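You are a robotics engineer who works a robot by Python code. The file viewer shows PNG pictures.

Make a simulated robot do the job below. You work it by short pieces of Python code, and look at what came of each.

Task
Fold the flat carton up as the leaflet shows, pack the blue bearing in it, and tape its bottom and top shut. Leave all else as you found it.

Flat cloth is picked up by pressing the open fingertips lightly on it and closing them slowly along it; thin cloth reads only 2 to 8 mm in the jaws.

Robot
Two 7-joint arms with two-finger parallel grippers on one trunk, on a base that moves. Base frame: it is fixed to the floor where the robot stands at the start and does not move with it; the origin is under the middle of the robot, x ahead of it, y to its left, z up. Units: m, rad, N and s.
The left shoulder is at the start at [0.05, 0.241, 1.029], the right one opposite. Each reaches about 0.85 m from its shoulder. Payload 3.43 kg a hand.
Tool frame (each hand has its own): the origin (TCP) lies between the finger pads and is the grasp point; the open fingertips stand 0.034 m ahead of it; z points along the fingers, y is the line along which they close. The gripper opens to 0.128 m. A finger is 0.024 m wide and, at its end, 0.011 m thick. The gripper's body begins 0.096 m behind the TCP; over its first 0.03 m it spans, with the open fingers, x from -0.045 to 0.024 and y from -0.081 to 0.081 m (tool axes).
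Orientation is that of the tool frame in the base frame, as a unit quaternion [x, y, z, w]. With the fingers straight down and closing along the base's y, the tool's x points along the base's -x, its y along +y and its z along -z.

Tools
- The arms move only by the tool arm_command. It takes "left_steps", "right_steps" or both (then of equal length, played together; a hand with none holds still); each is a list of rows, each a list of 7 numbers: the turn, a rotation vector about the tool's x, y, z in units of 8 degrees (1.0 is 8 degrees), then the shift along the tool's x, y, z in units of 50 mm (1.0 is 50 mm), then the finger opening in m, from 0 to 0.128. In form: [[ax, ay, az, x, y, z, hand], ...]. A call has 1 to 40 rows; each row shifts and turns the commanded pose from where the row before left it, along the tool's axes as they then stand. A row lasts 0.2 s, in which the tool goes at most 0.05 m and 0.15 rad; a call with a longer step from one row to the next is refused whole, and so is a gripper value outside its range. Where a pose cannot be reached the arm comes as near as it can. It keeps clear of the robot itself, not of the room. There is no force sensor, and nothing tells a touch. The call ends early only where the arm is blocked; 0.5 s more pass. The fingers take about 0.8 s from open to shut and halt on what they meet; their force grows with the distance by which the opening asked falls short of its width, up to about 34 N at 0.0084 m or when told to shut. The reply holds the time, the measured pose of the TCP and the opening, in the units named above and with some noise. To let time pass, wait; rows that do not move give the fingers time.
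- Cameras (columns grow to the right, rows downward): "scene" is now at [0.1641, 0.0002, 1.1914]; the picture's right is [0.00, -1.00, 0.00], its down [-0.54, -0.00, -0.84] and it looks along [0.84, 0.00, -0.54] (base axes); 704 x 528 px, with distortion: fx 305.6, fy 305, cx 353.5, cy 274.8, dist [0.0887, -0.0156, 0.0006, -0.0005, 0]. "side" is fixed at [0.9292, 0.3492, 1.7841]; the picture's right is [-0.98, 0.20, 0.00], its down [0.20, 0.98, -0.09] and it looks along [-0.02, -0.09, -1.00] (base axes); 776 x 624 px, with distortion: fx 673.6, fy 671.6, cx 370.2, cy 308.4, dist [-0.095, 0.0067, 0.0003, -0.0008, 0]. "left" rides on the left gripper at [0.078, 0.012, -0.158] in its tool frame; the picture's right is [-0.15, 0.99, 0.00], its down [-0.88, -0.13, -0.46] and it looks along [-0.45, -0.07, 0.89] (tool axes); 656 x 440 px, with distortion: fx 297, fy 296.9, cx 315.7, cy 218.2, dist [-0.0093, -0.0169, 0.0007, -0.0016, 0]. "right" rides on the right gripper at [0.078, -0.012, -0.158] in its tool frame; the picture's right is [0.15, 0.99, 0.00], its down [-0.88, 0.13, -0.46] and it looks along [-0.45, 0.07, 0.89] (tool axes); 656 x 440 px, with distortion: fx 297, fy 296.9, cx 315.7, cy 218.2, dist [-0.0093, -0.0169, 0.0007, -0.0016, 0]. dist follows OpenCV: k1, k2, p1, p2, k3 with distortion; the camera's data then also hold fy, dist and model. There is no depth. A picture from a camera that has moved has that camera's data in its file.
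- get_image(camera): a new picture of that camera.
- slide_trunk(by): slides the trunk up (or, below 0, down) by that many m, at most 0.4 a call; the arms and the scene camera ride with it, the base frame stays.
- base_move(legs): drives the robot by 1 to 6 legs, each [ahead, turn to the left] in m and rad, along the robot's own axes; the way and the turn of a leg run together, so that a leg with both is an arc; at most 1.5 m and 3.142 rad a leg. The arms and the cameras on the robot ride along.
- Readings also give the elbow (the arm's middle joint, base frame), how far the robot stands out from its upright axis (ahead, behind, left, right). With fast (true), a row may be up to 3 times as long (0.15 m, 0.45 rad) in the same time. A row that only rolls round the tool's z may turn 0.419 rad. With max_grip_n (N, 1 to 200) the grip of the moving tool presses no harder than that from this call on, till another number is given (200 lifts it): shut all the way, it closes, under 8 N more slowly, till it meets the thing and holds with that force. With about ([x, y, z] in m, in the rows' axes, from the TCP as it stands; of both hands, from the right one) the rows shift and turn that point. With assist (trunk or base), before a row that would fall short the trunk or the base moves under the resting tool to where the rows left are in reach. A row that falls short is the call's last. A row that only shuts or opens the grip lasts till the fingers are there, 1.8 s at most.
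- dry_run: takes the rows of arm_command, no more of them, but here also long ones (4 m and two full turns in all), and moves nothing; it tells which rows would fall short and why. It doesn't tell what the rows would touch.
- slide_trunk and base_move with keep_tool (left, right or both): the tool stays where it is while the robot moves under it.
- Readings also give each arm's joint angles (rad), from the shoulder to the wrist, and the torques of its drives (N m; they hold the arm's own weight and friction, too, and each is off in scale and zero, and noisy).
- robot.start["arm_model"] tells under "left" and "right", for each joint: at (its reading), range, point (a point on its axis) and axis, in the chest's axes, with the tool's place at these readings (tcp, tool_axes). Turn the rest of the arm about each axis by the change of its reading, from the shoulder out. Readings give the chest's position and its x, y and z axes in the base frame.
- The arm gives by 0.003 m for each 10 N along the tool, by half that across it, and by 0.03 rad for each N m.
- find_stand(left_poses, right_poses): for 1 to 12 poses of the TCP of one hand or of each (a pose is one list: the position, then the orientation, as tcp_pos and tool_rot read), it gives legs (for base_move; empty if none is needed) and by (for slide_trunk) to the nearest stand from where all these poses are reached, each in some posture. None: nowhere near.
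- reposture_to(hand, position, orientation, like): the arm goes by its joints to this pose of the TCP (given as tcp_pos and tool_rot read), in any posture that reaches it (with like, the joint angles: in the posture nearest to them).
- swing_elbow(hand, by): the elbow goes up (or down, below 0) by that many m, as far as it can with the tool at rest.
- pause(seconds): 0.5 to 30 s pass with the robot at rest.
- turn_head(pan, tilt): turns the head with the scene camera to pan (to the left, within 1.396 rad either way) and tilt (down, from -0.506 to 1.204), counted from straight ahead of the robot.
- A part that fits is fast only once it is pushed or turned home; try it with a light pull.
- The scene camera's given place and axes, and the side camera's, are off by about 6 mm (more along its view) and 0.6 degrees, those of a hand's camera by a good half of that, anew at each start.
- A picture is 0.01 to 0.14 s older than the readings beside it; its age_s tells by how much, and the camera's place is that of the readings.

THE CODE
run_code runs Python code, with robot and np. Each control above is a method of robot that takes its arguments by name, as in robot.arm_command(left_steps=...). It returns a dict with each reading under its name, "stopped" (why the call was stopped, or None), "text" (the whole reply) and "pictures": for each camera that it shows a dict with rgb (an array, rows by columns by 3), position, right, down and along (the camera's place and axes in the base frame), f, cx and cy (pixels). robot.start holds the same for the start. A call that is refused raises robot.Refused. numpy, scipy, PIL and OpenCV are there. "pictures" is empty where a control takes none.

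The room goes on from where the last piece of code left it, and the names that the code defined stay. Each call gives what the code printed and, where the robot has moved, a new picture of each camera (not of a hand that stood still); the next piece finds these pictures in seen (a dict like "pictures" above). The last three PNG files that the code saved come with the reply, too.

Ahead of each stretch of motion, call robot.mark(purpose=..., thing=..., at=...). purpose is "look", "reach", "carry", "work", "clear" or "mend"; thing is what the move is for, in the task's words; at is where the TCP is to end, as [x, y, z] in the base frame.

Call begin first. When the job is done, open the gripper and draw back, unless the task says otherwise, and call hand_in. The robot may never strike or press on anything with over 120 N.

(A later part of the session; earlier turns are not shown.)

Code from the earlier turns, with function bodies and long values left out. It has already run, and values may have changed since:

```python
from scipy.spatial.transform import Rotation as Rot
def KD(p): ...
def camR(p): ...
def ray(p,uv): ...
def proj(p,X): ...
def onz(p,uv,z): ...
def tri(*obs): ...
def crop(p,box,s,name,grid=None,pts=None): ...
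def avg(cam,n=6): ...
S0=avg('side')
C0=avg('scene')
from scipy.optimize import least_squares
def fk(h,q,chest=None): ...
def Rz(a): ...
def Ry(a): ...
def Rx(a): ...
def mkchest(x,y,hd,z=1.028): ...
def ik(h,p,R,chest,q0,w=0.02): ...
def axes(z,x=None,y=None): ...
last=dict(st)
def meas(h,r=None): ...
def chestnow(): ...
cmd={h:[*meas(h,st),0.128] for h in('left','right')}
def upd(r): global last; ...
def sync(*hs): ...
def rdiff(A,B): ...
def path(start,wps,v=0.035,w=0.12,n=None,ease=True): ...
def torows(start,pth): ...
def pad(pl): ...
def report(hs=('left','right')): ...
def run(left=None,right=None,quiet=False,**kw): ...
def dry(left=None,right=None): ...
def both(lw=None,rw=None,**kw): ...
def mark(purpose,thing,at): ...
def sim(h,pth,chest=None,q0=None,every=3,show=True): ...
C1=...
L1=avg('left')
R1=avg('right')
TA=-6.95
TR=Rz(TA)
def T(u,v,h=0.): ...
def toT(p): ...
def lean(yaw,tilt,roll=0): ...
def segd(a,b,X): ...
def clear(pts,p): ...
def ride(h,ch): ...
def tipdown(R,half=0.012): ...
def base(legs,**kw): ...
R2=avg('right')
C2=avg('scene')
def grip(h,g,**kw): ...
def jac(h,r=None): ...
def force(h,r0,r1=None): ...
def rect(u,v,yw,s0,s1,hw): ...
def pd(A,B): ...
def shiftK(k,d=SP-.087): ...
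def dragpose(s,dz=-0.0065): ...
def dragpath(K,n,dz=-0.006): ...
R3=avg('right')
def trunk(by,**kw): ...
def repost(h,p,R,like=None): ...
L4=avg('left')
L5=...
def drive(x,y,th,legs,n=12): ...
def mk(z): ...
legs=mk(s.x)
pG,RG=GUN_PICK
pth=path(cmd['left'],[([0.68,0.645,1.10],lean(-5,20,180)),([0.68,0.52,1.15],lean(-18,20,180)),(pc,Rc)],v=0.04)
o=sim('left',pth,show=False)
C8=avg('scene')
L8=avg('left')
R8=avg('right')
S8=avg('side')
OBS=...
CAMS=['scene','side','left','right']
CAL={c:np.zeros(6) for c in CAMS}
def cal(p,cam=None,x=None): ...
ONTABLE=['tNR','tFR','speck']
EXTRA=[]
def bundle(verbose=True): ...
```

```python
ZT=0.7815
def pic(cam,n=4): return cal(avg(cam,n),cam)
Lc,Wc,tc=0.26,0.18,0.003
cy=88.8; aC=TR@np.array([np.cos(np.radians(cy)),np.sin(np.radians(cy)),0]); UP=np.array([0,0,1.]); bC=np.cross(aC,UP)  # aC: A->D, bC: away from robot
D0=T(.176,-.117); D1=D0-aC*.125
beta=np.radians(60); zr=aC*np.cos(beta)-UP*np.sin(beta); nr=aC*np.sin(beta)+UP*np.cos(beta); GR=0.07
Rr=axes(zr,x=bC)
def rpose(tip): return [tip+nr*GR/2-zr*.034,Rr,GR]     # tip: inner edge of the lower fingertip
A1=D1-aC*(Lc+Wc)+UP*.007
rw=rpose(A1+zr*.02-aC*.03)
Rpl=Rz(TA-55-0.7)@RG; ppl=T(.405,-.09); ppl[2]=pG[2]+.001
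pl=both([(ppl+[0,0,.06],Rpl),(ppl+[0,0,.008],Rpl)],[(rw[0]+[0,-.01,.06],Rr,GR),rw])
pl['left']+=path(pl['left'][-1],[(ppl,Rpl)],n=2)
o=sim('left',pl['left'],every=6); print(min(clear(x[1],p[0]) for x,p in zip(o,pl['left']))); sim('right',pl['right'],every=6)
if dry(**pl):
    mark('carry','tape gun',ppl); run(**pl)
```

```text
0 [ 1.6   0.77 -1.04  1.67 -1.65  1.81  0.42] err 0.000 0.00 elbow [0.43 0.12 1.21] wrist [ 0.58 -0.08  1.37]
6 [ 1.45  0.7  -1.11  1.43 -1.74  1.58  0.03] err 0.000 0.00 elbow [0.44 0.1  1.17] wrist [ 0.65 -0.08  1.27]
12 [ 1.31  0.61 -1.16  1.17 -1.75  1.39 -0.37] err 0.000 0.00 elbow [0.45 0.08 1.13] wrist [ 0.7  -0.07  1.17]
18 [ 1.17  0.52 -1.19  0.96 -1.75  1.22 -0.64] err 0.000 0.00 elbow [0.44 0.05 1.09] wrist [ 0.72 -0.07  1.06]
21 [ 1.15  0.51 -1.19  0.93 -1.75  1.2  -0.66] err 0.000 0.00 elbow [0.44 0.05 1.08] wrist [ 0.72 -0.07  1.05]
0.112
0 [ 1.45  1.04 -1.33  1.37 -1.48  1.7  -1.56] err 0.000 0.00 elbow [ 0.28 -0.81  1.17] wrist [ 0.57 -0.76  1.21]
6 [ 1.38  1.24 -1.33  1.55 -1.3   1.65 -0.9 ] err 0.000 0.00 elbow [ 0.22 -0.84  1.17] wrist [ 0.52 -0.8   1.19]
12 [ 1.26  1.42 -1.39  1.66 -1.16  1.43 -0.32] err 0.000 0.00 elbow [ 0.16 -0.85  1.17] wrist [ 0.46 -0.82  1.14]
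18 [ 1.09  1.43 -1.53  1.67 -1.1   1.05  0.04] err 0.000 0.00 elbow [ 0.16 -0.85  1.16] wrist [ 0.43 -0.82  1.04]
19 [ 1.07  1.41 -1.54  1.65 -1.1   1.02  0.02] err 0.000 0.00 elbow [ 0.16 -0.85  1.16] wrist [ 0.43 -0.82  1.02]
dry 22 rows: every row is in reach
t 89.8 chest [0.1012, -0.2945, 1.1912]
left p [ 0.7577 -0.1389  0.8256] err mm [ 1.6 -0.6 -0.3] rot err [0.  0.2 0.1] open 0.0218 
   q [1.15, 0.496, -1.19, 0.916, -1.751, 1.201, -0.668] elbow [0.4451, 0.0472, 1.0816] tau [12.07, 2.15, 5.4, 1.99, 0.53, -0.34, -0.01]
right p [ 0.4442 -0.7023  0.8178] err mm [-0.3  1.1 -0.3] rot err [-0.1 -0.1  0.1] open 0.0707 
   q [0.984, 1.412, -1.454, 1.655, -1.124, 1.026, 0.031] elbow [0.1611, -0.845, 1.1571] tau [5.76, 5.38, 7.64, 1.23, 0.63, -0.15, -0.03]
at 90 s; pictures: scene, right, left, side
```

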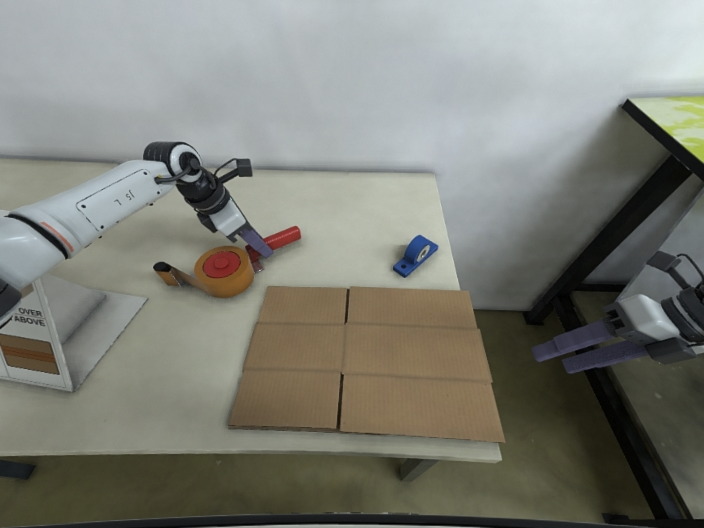

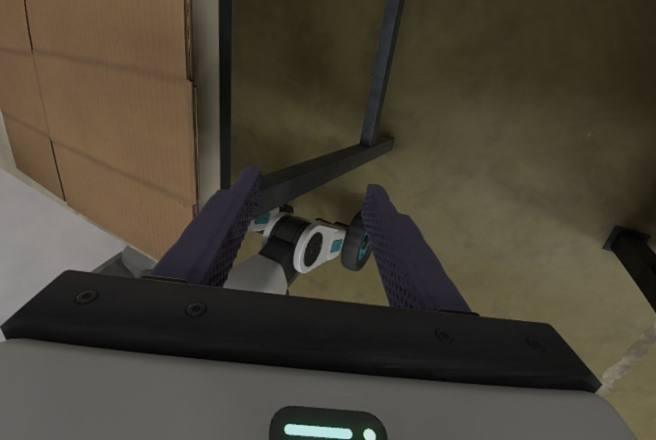

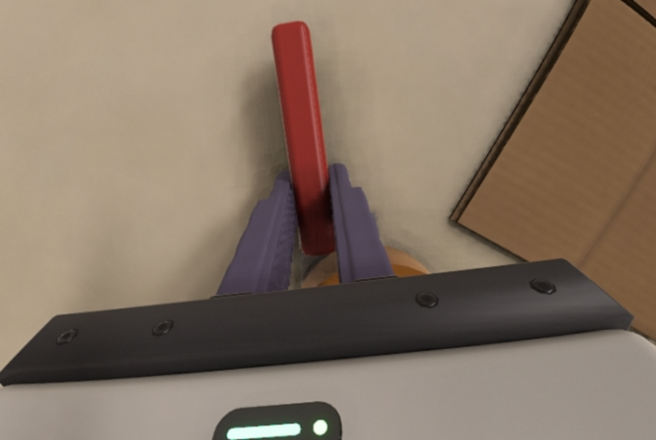

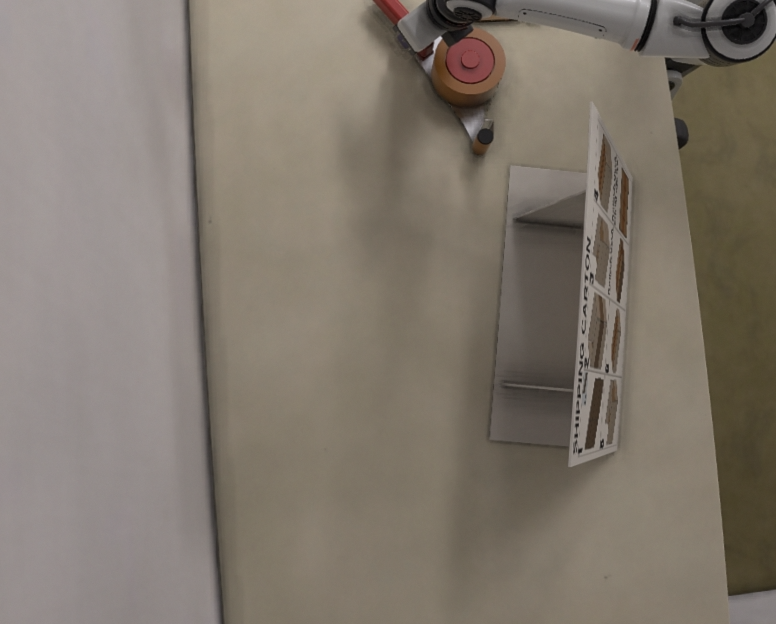

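```python
GUN_PARK=meas('left')
ywL=cy+TA-180
def lpose(corner,tl,g=0.07,dz=0.004):
    R=lean(ywL,tl,180); return [corner+UP*dz-R[:,2]*.034+R[:,0]*.012,R,g]   # corner: trailing (lower) edge of the fingertips
mark('clear','tape gun',ppl-Rpl[:,2]*.07); grip('left',0.05,quiet=True)
l0=lpose(D0+aC*.04,15)
pth=path(cmd['left'],[(ppl-Rpl[:,2]*.075,Rpl),(l0[0]+[0.02,0,.075],l0[1],.07),(l0[0]+UP*.008,l0[1])])
o=sim('left',pth,every=4); print(min(clear(x[1],p[0]) for x,p in zip(o,pth)))
if dry(left=pth):
    mark('reach','flat carton',l0[0]); rl0=run(left=pth); run(left=[l0]); print(force('left',rl0))
```

```text
0 [ 1.16  0.53 -1.18  0.96 -1.75  1.22 -0.65] err 0.000 0.00 elbow [0.44 0.06 1.09] wrist [ 0.72 -0.06  1.06]
4 [ 1.18  0.75 -1.16  1.33 -1.68  1.38 -0.69] err 0.000 0.00 elbow [0.42 0.12 1.11] wrist [ 0.67 -0.04  1.12]
8 [ 1.09  1.03 -1.18  1.88 -1.62  1.43 -0.83] err 0.000 0.00 elbow [0.36 0.18 1.12] wrist [ 0.56 -0.04  1.12]
11 [ 0.96  1.04 -1.25  1.89 -1.73  1.28 -0.84] err 0.000 0.00 elbow [0.34 0.18 1.1 ] wrist [ 0.54 -0.04  1.06]
0.11
dry 12 rows: every row is in reach
t 93.4 chest [0.1011, -0.2945, 1.1911]
left p [ 0.5297 -0.1016  0.827 ] err mm [-1.1 -1.  -2.4] rot err [-0.1  0.2 -0.1] open 0.0696 
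   q [0.942, 1.031, -1.236, 1.885, -1.735, 1.286, -0.841] elbow [0.3426, 0.1799, 1.0934] tau [6.65, 5.15, 5.81, 1.77, 0.2, -0.14, -0.04]
t 94.0 chest [0.1011, -0.2944, 1.1911]
left p [ 0.5305 -0.0999  0.8203] err mm [-0.3  0.7 -1.1] rot err [-0.1  0.1 -0.2] open 0.0696 
   q [0.93, 1.03, -1.241, 1.874, -1.744, 1.272, -0.85] elbow [0.342, 0.1809, 1.0925] tau [6.66, 3.78, 6.04, 1.38, 0.12, -0.28, -0.07]
[-0.9039  1.2689  1.3267]
at 94 s; pictures: scene, left, side
```

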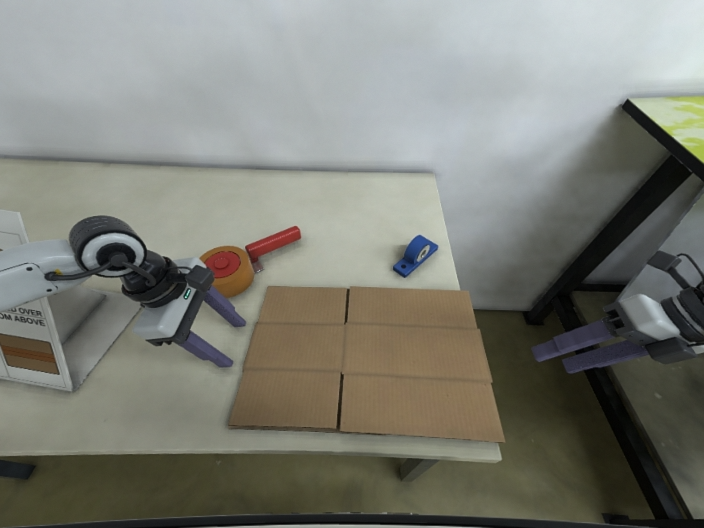

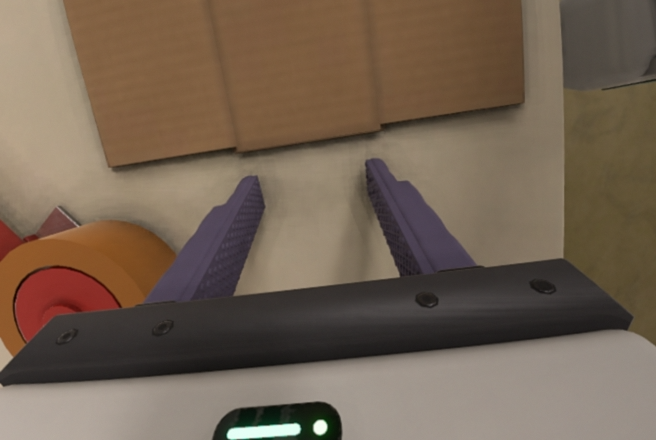

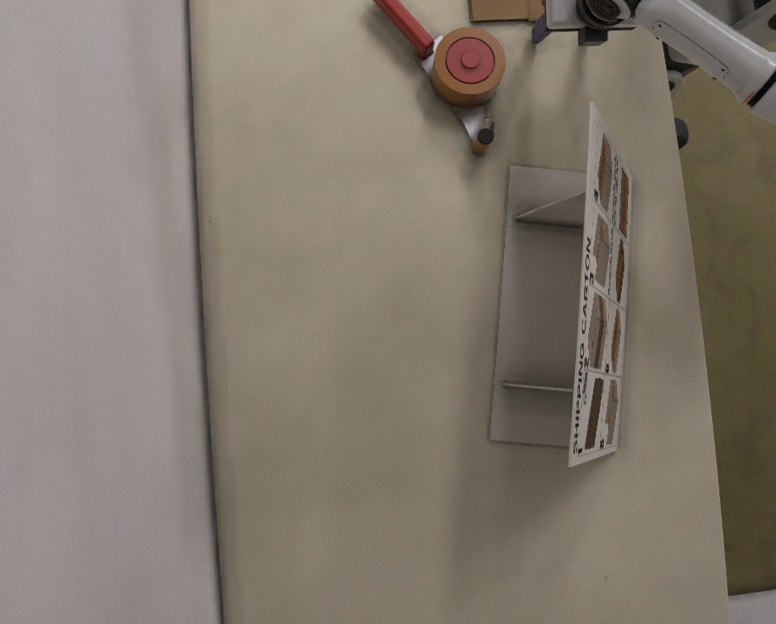

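```python
l1=lpose(D1+aC*.005,52,dz=.003)
n=11; vel=np.minimum(1,np.minimum((np.arange(n)+1)/2,(n-np.arange(n))/2)); ts=np.cumsum(vel)/vel.sum()
pth=[lpose((D0+aC*.04)*(1-t)+(D1+aC*.005)*t,15+37*t**1.2,dz=.0035) for t in ts]
o=sim('left',pth,every=4); print(min(clear(x[1],p[0]) for x,p in zip(o,pth)))
if dry(left=pth):
    mark('work','flat carton',l1[0]); run(left=pth)
    C9=pic('scene');L9=pic('left');R9=pic('right'); crop(C9,(240,270,620,460),4,'a.png',10); crop(R9,(150,0,420,290),4,'b.png',10); crop(L9,(200,100,450,250),5,'c.png',10)
```

```text
0 [ 0.93  1.02 -1.24  1.88 -1.74  1.26 -0.84] err 0.000 0.00 elbow [0.34 0.18 1.09] wrist [ 0.54 -0.04  1.05]
4 [ 0.85  0.98 -1.19  1.85 -1.6   1.11 -0.92] err 0.000 0.00 elbow [0.34 0.17 1.07] wrist [ 0.54 -0.05  1.03]
8 [ 0.71  0.92 -1.12  1.76 -1.38  0.95 -1.14] err 0.000 0.00 elbow [0.33 0.16 1.04] wrist [ 0.54 -0.05  0.98]
10 [ 0.65  0.87 -1.09  1.71 -1.29  0.91 -1.26] err 0.000 0.00 elbow [0.33 0.15 1.03] wrist [ 0.54 -0.05  0.96]
0.137
dry 11 rows: every row is in reach
t 96.5 chest [0.1009, -0.2934, 1.1916]
left p [ 0.512  -0.2387  0.8157] err mm [ 0.7 -1.7  0.3] rot err [-0.1  0.1  0.1] open 0.0696 
   q [0.665, 0.88, -1.107, 1.705, -1.269, 0.904, -1.267] elbow [0.3327, 0.1563, 1.031] tau [5.85, 4.08, 5.22, 2.08, 0.54, -0.17, -0.07]
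at 96 s; pictures: scene, left, side, a.png, b.png, c.png
```

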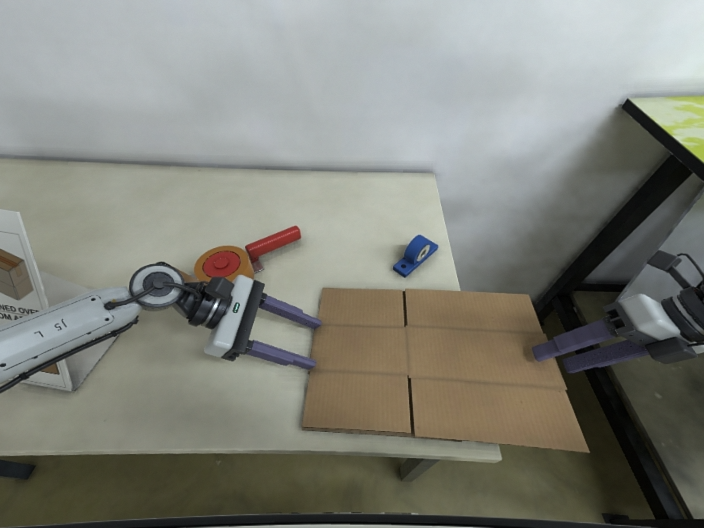

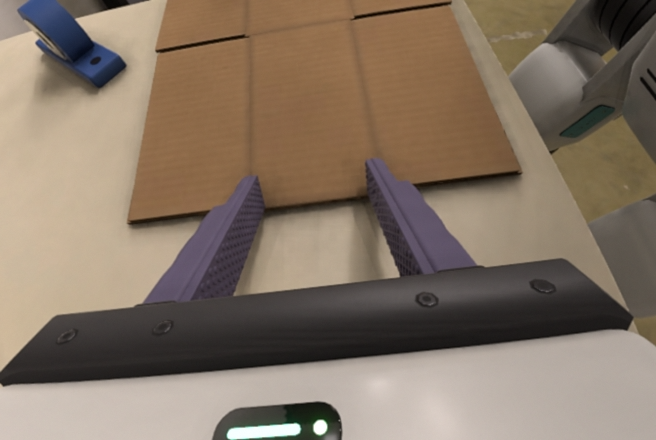

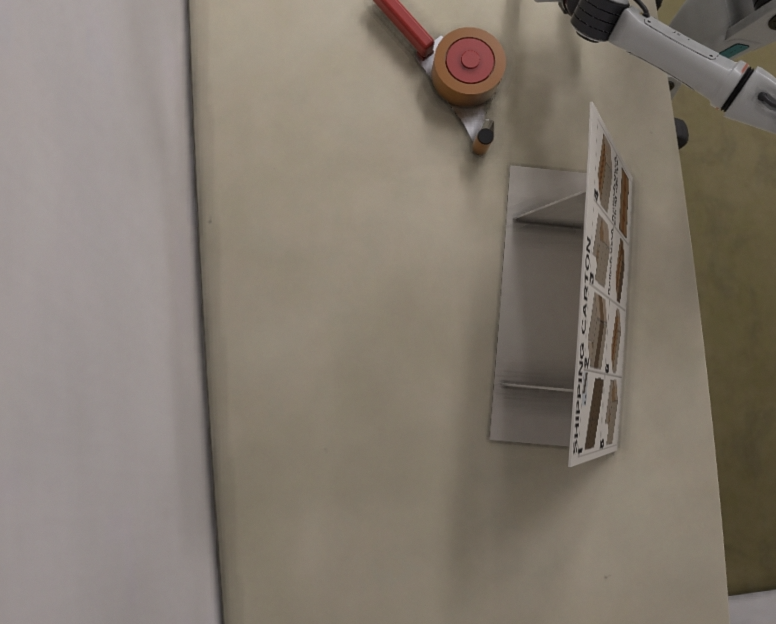

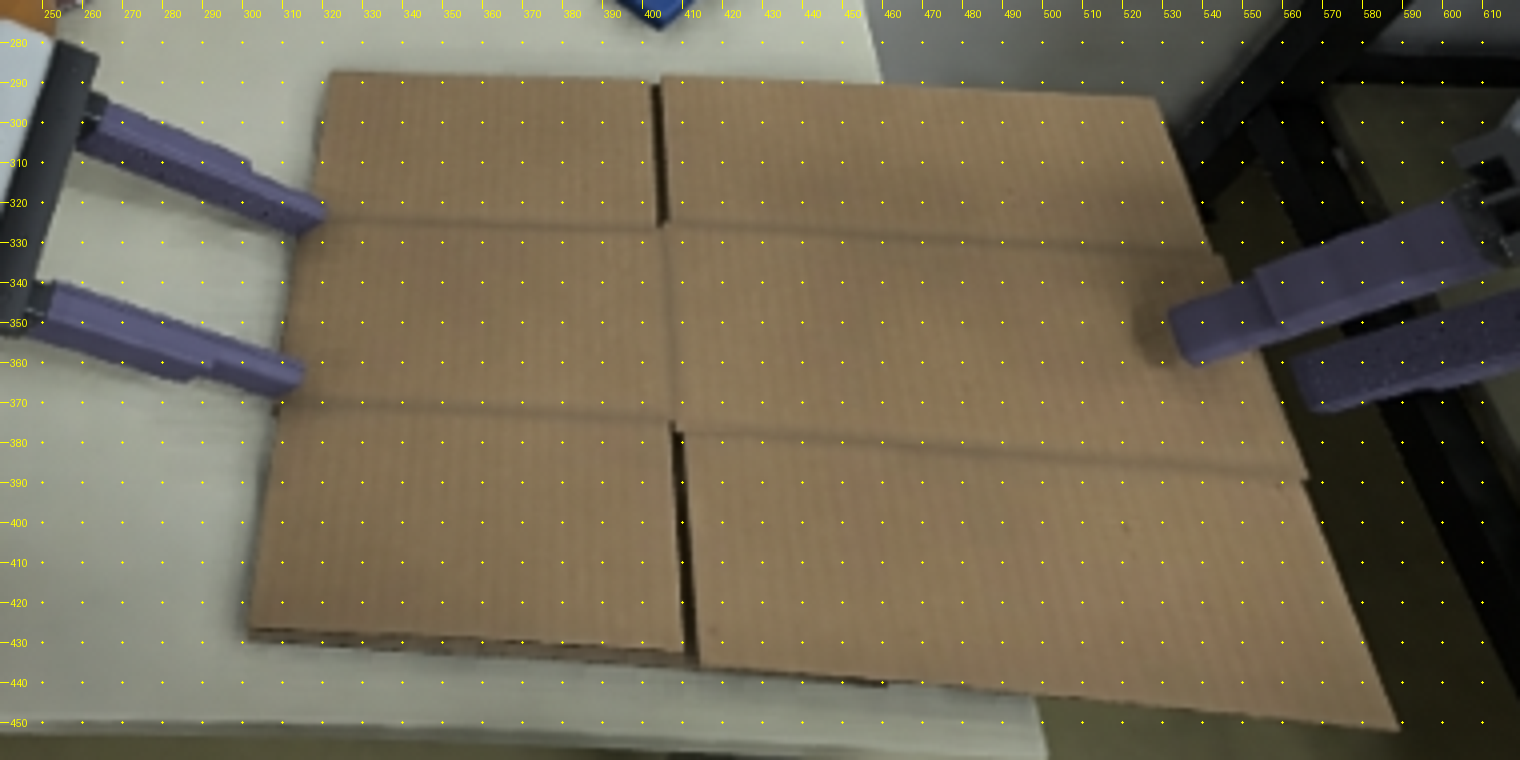

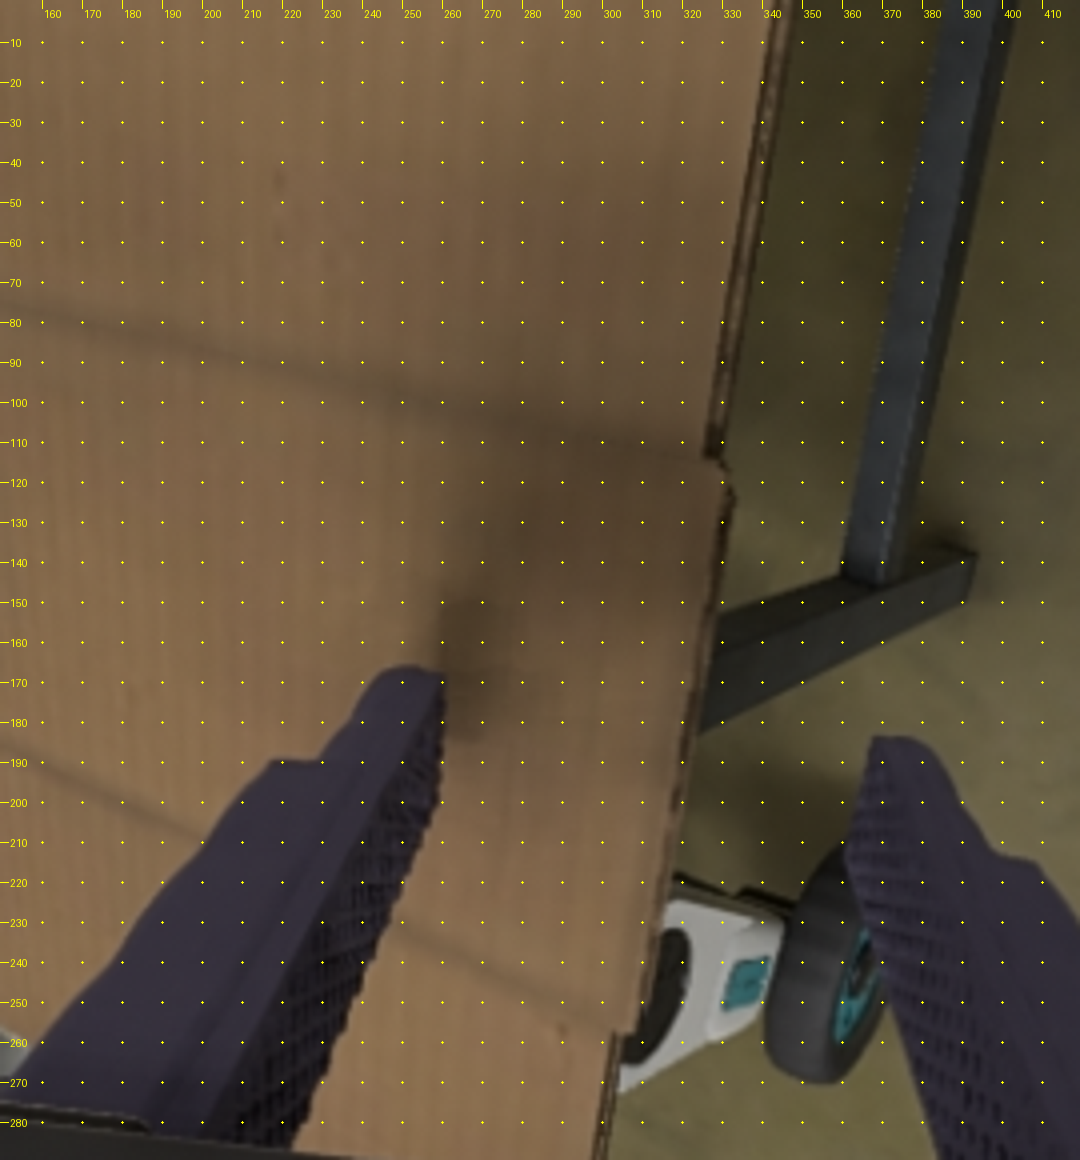

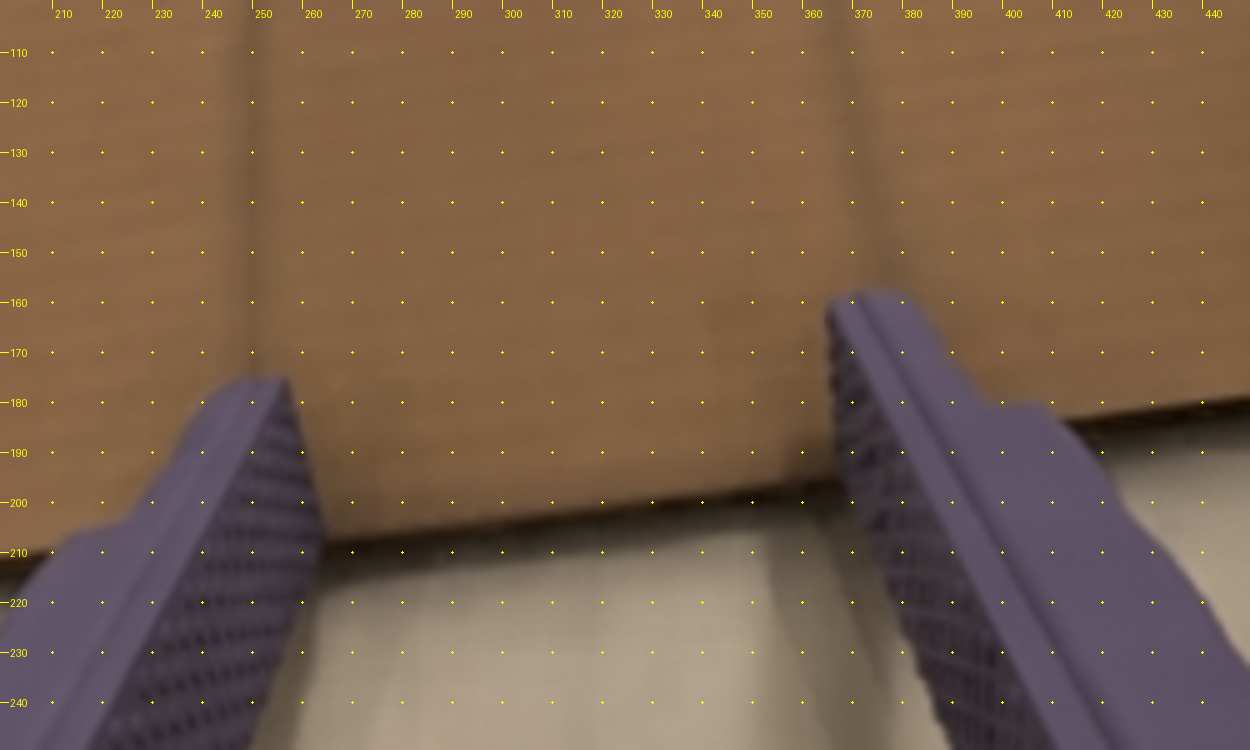

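```python
t1=tri((C9,(545.3,333.3)),(R9,(330.3,115.5))); t2=tri((C9,(566.7,389.3)),(R9,(305.5,258))); print(t1,t2,toT(t1[0]),toT(t2[0]))
def toC(p): d=np.array(p)-D1; return np.array([-d@aC,d@bC,d[2]])   # along (from D to A), away, up
print('A top',toC(t1[0]),toC(t2[0]))
print('D edge',[toC(onz(L9,uv,ZT+.0065)) for uv in [(270,206.3),(350,197)]], [toC(onz(C9,uv,ZT+.0065)) for uv in [(322,287.3),(302,426)]])
p,R=meas('right'); tipL=p+R[:,2]*.034-nr*last['right_opening']/2; print('lower tip',toC(tipL),'upper tip',toC(tipL+nr*GR))
for sx in(-1,1):
    for sy in (-1,1): print(proj(R9,p+R@[sx*.012,sy*last['right_opening']/2,.034]))
p,R=meas('left'); print('left corner',toC(p+R@[-.012,0,.034]))
for sx in(-1,1):
    for sy in (-1,1): print(proj(L9,p+R@[sx*.012,sy*last['left_opening']/2,.034]))
```

```text
(array([ 0.4977, -0.7002,  0.7907]), [0.0011, 0.0011]) (array([ 0.3944, -0.6836,  0.7907]), [0.0006, 0.0006]) [ 0.2165 -0.679   0.0092] [ 0.112  -0.675   0.0092]
A top [0.4361 0.0522 0.0092] [ 0.4343 -0.0523  0.0092]
D edge [array([-0.0046,  0.0342,  0.0065]), array([-0.006 , -0.0222,  0.0065])] [array([-0.0037,  0.1371,  0.0065]), array([-0.0028, -0.1376,  0.0065])]
lower tip [ 0.4593 -0.0005 -0.0104] upper tip [ 0.3987 -0.0005  0.0246]
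[[258.0517 202.2978]]
[[356.4735 214.9875]]
[[260.0527 169.811 ]]
[[363.6414 183.9732]]
left corner [-0.0034  0.001   0.0039]
[[268.7493 206.7432]]
[[366.1443 193.1686]]
[[260.8419 175.1002]]
[[363.4402 160.0229]]
at 96 s; pictures: none, as the robot has not moved
```

```python
def frC(s,z,b=0.): return D1-aC*s+bC*b+UP*z
Lc,Wc=0.259,0.18; sD=-0.002
def arc(thd,pre=0.004,d=0.017):
    th=np.radians(thd); sh=0
    if thd>52: sh=max(0,0.0148-0.019/np.tan(th)-0.002+tc*(1/np.sin(th)))    # the wall rolls over the stop's upper corner
    c=np.array([sD+sh+Lc+Wc*np.cos(th)+tc*np.sin(th),tc+Wc*np.sin(th)-tc*np.cos(th)]); dg=np.array([c[0]-sD,c[1]]); c=c-pre*dg/np.linalg.norm(dg)
    a=max(th,beta); tip=c-d*np.array([np.cos(a),np.sin(a)]); return rpose(frC(*tip))
ls=[cmd['left'][0]-UP*.0035,cmd['left'][1],.07]
rr0=last
pr=path(cmd['right'],[arc(1.2,-.004)],n=2)+[arc(1.2,0),arc(2,.002),arc(4,.003),arc(7,.004),arc(11,.004),arc(16,.004),arc(22,.004),arc(29,.003),arc(35,.002)]
if dry(left=[ls],right=pr):
    mark('work','flat carton',pr[-1][0]); run(left=[ls],right=pr); print(force('right',rr0),force('left',rr0))
```

```text
dry 11 rows: every row is in reach
t 99.1 chest [0.1006, -0.2933, 1.1921]
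left p [ 0.5131 -0.2347  0.8161] err mm [1.8 2.3 4.2] rot err [-0.   0.1 -0. ] open 0.0695 
   q [0.661, 0.88, -1.105, 1.7, -1.267, 0.904, -1.272] elbow [0.3311, 0.1562, 1.0299] tau [5.4, 3.19, 2.36, 2.3, -0.11, -0.24, -0.12]
right p [ 0.4523 -0.6401  0.917 ] err mm [-1.3 -0.4 -0. ] rot err [-0.6  0.  -0.2] open 0.0712 
   q [1.204, 1.449, -1.403, 1.922, -1.201, 1.168, 0.391] elbow [0.1524, -0.8491, 1.1748] tau [5.05, 1.07, 7.91, 1.76, 1.41, -0.76, -0.12]
[-3.1343 -6.6618  3.8176] [-0.4366  3.5033  5.6107]
at 99 s; pictures: scene, right, side
```

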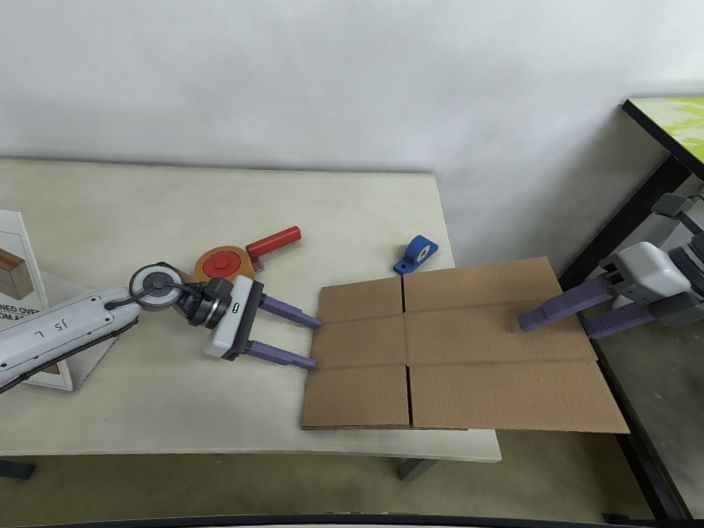

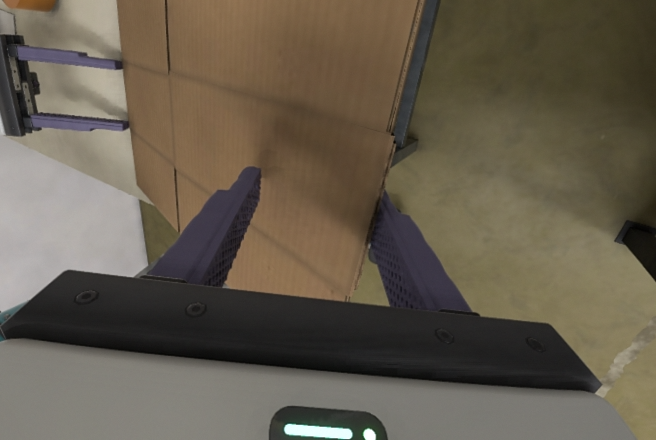

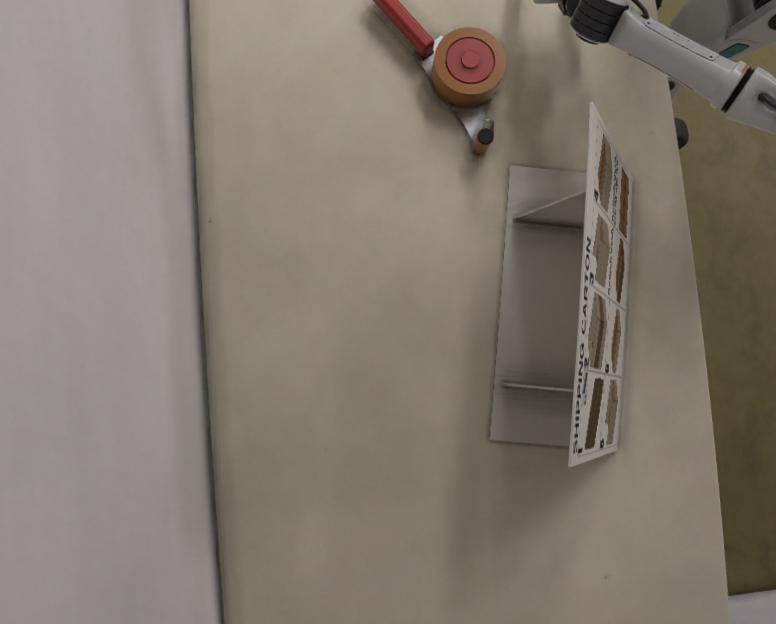

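```python
Ca=pic('scene');La=pic('left');Ra=pic('right'); crop(Ca,(290,240,660,450),4.2,'a.png',10); crop(Ra,(100,0,450,310),4,'b.png',10); crop(La,(100,0,600,280),3,'c.png',10)
print(last['text'])
```

```text
t: 99.1
left_tcp_pos: [0.5131, -0.2347, 0.8161]
left_tool_rot: [-0.589, 0.679, -0.287, -0.332]
left_opening: 0.0695
left_joint angles: [0.661, 0.88, -1.105, 1.7, -1.267, 0.904, -1.272]
left_joint torques: [5.4, 3.19, 2.36, 2.3, -0.11, -0.24, -0.12]
left_elbow: [0.3311, 0.1562, 1.0299]
right_tcp_pos: [0.4523, -0.6401, 0.917]
right_tool_rot: [0.965, -0.07, 0.019, -0.253]
right_opening: 0.0712
right_joint angles: [1.204, 1.449, -1.403, 1.922, -1.201, 1.168, 0.391]
right_joint torques: [5.05, 1.07, 7.91, 1.76, 1.41, -0.76, -0.12]
right_elbow: [0.1524, -0.8491, 1.1748]
left joints allow a turn about the tool's z of: [1.745, -5.236]
right joints allow a turn about the tool's z of: [2.618, -3.316]
trunk travel left (down, up): [-0.363, 0.038]
robot x, y, heading: [0.0996, -0.2904, -0.091]
stands out: [0.478, 0.28, 0.54, 0.607]
chest position: [0.1006, -0.2933, 1.1921]
chest axes: [[0.9956, -0.0935, 0.0005], [0.0935, 0.9956, -0.0001], [-0.0005, 0.0001, 1.0]]
head pan, tilt: [-0.002, 0.901]
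at 99 s; pictures: a.png, b.png, c.png
```

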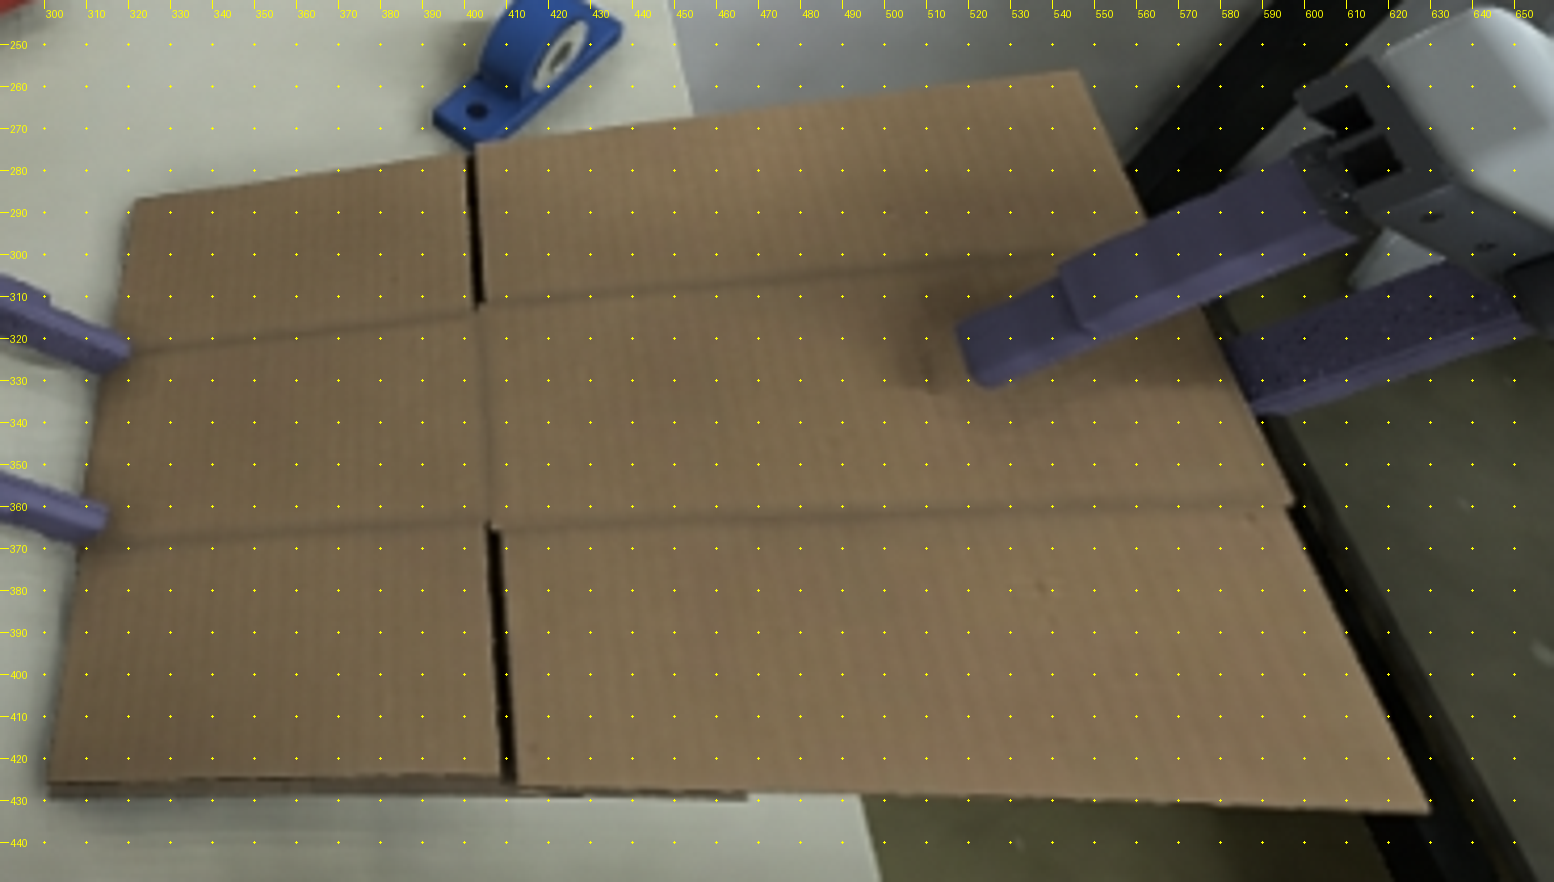

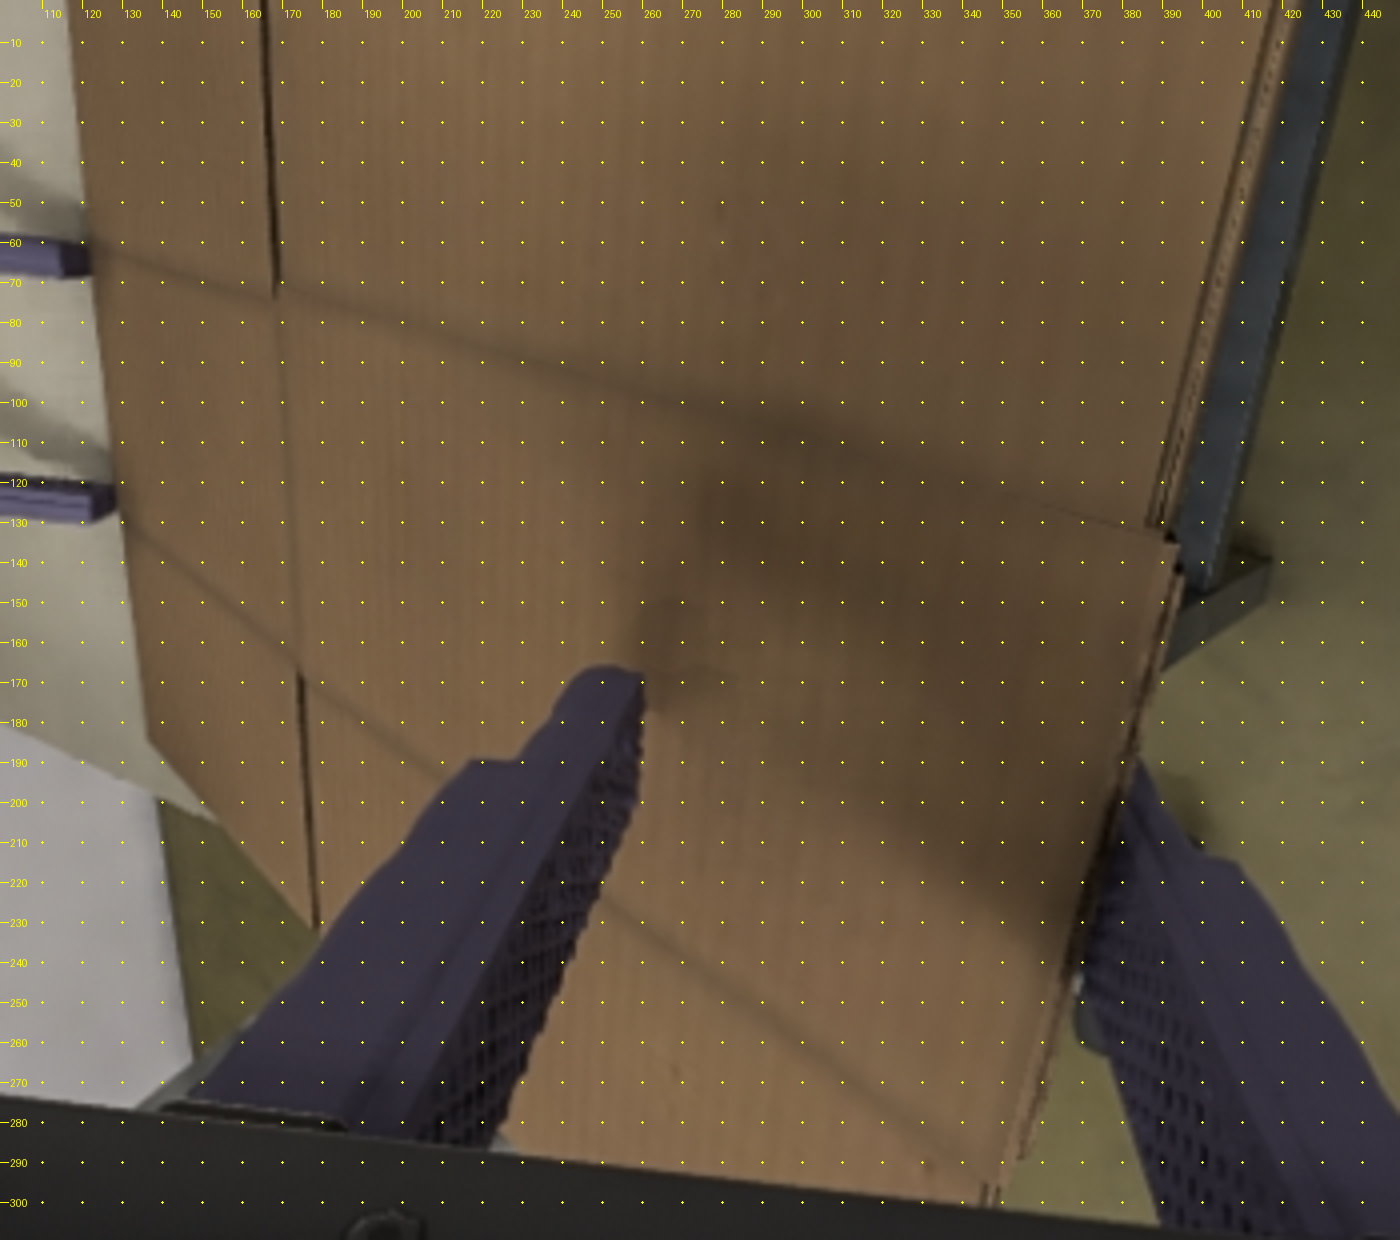

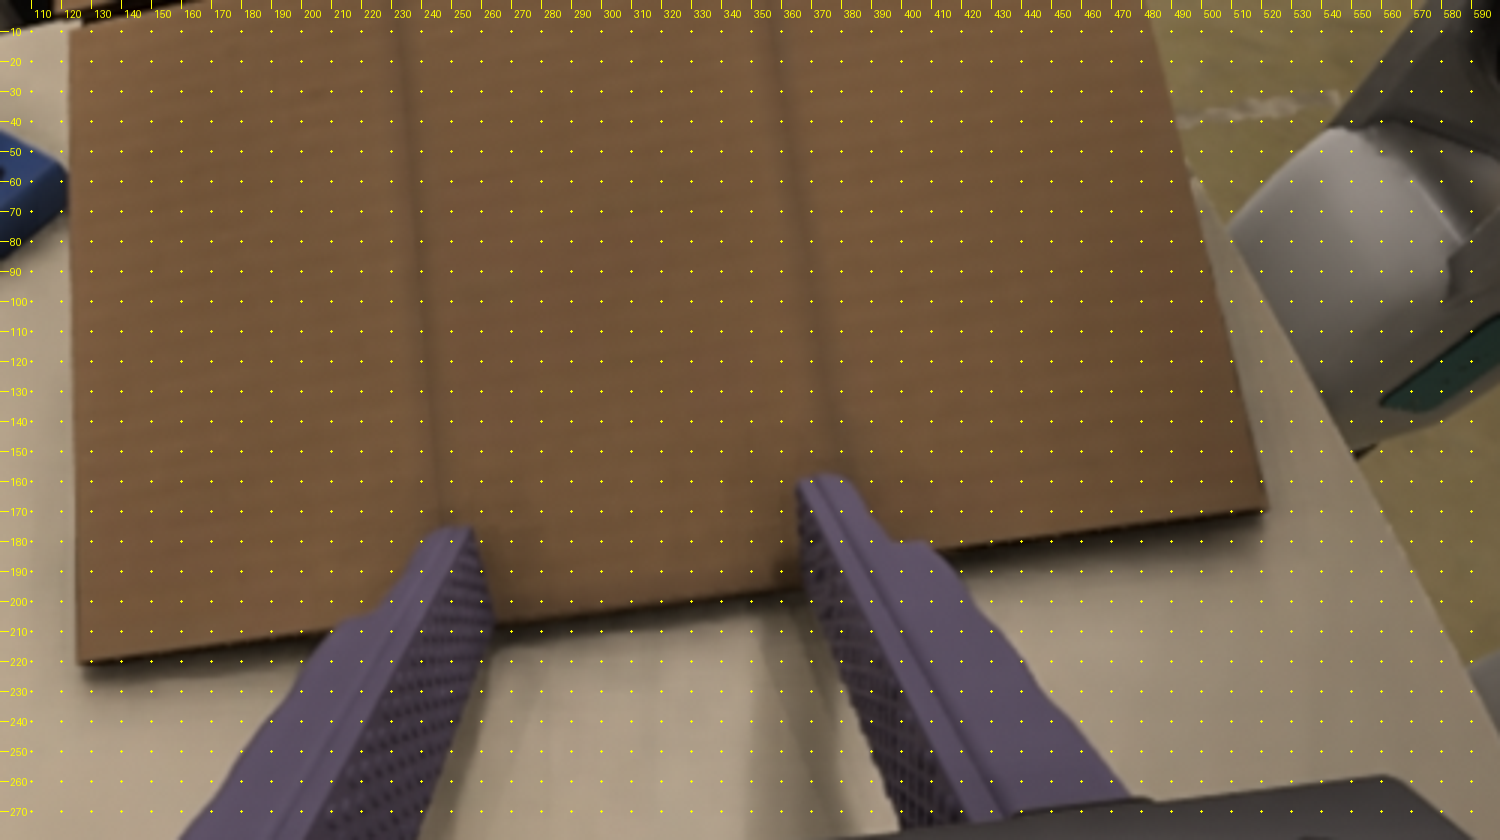

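```python
for nm,a,b in [('a1',None,(394,135.5)),('a2',(598,359.7),(354.5,289.5)),('m1',(403.3,312),(168.3,73)),('m2',(406.5,364.5),(174.5,168)),('s2',(411.5,426),(178.7,232)),('C',(301,425.7),(136.5,184))]:
    if a: x=tri((Ca,a),(Ra,b)); print(nm,toC(x[0]),x[1])
def onplane(p,uv,p0,n):
    o,d=ray(p,uv); return o+d*((p0-o)@n)/(d@n)
print('a1',toC(onplane(Ra,(394,135.5),frC(0,0,.052),bC)))
print('bottom slot near',toC(onplane(Ca,(467.5,429.5),frC(0,0,-.142),bC)), 'top s2',toC(onplane(Ca,(412.5,426.5),frC(0,0,-.142),bC)),'B',toC(onplane(Ca,(629.7,432.5),frC(0,0,-.142),bC)))
p,R=meas('right'); tipL=p+R[:,2]*.034-nr*last['right_opening']/2; print('lower tip',toC(tipL),'upper tip',toC(tipL+nr*GR))
p,R=meas('left'); print('left corner',toC(p+R@[-.012,0,.034]))
```

```text
a2 [ 0.4179 -0.0488  0.1226] [0.0016, 0.0016]
m1 [0.1626 0.0513 0.059 ] [0.0002, 0.0002]
m2 [ 0.1624 -0.0494  0.0587] [0.0002, 0.0002]
s2 [ 0.1624 -0.1382  0.0578] [0.0025, 0.0025]
C [-0.0054 -0.136   0.0056] [0.0012, 0.0012]
a1 [0.415  0.052  0.1174]
bottom slot near [ 0.2394 -0.142   0.0702] top s2 [ 0.1645 -0.142   0.0631] B [ 0.4112 -0.142   0.1264]
lower tip [ 0.3971 -0.0012  0.0881] upper tip [ 0.3365 -0.0012  0.1231]
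left corner [-0.0075  0.0014  0.0042]
at 99 s; pictures: none, as the robot has not moved
```

```python
def rp(c,bd,d,g=0.07):
    "right hand with the point c (s,z) on its lower pad, d from the tip, fingers bd degrees from level"
    b=np.radians(bd); z=aC*np.cos(b)-UP*np.sin(b); n=aC*np.sin(b)+UP*np.cos(b); return [frC(*c)+z*d+n*g/2-z*.034,axes(z,x=bC),g]
tipc=toC(cmd['right'][0]+zr*.034-nr*.035); c0=np.array([tipc[0],tipc[2]])+0.034*np.array([.5,.866]); print(c0)
dg=c0-[-.005,.003]; dg/=np.linalg.norm(dg)
def stat():
    el=toC(meas('left')[0])-toC(cmd['left'][0]); er=toC(meas('right')[0])-toC(cmd['right'][0]); Fr=force('right',rr0); Fl=force('left',rr0)
    print('give L',(el*1000).round(1),'R',(er*1000).round(1),'open',last['right_opening'],'F R',round(-Fr@aC,1),round(Fr[2],1),'F L',round(-Fl@aC,1),round(Fl[2],1)); return el,er
run(right=[rp(c0-dg*.002,65,.034),rp(c0-dg*.004,70,.034),rp(c0-dg*.008,70,.034)],quiet=True); stat()
ims=[robot.get_image(camera='scene')['pictures']['scene']['rgb'][230:460,280:680]]
run(right=[rp(c0-dg*.012,70,.034),rp(c0-dg*.016,70,.034)],quiet=True); stat()
ims.append(robot.get_image(camera='scene')['pictures']['scene']['rgb'][230:460,280:680]); crop(np.vstack(ims),(0,0,400,460),3,'a.png')
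```

```text
[0.4127 0.118 ]
give L [-3.   1.6  4.2] R [5.7 0.3 2.1] open 0.0722 F R 17.8 5.7 F L -5.6 5.4
give L [-5.8  1.1  4.8] R [7.8 0.2 3.7] open 0.0735 F R 25.2 5.3 F L -12.5 5.2
at 101 s; pictures: scene, right, left, side, a.png
```

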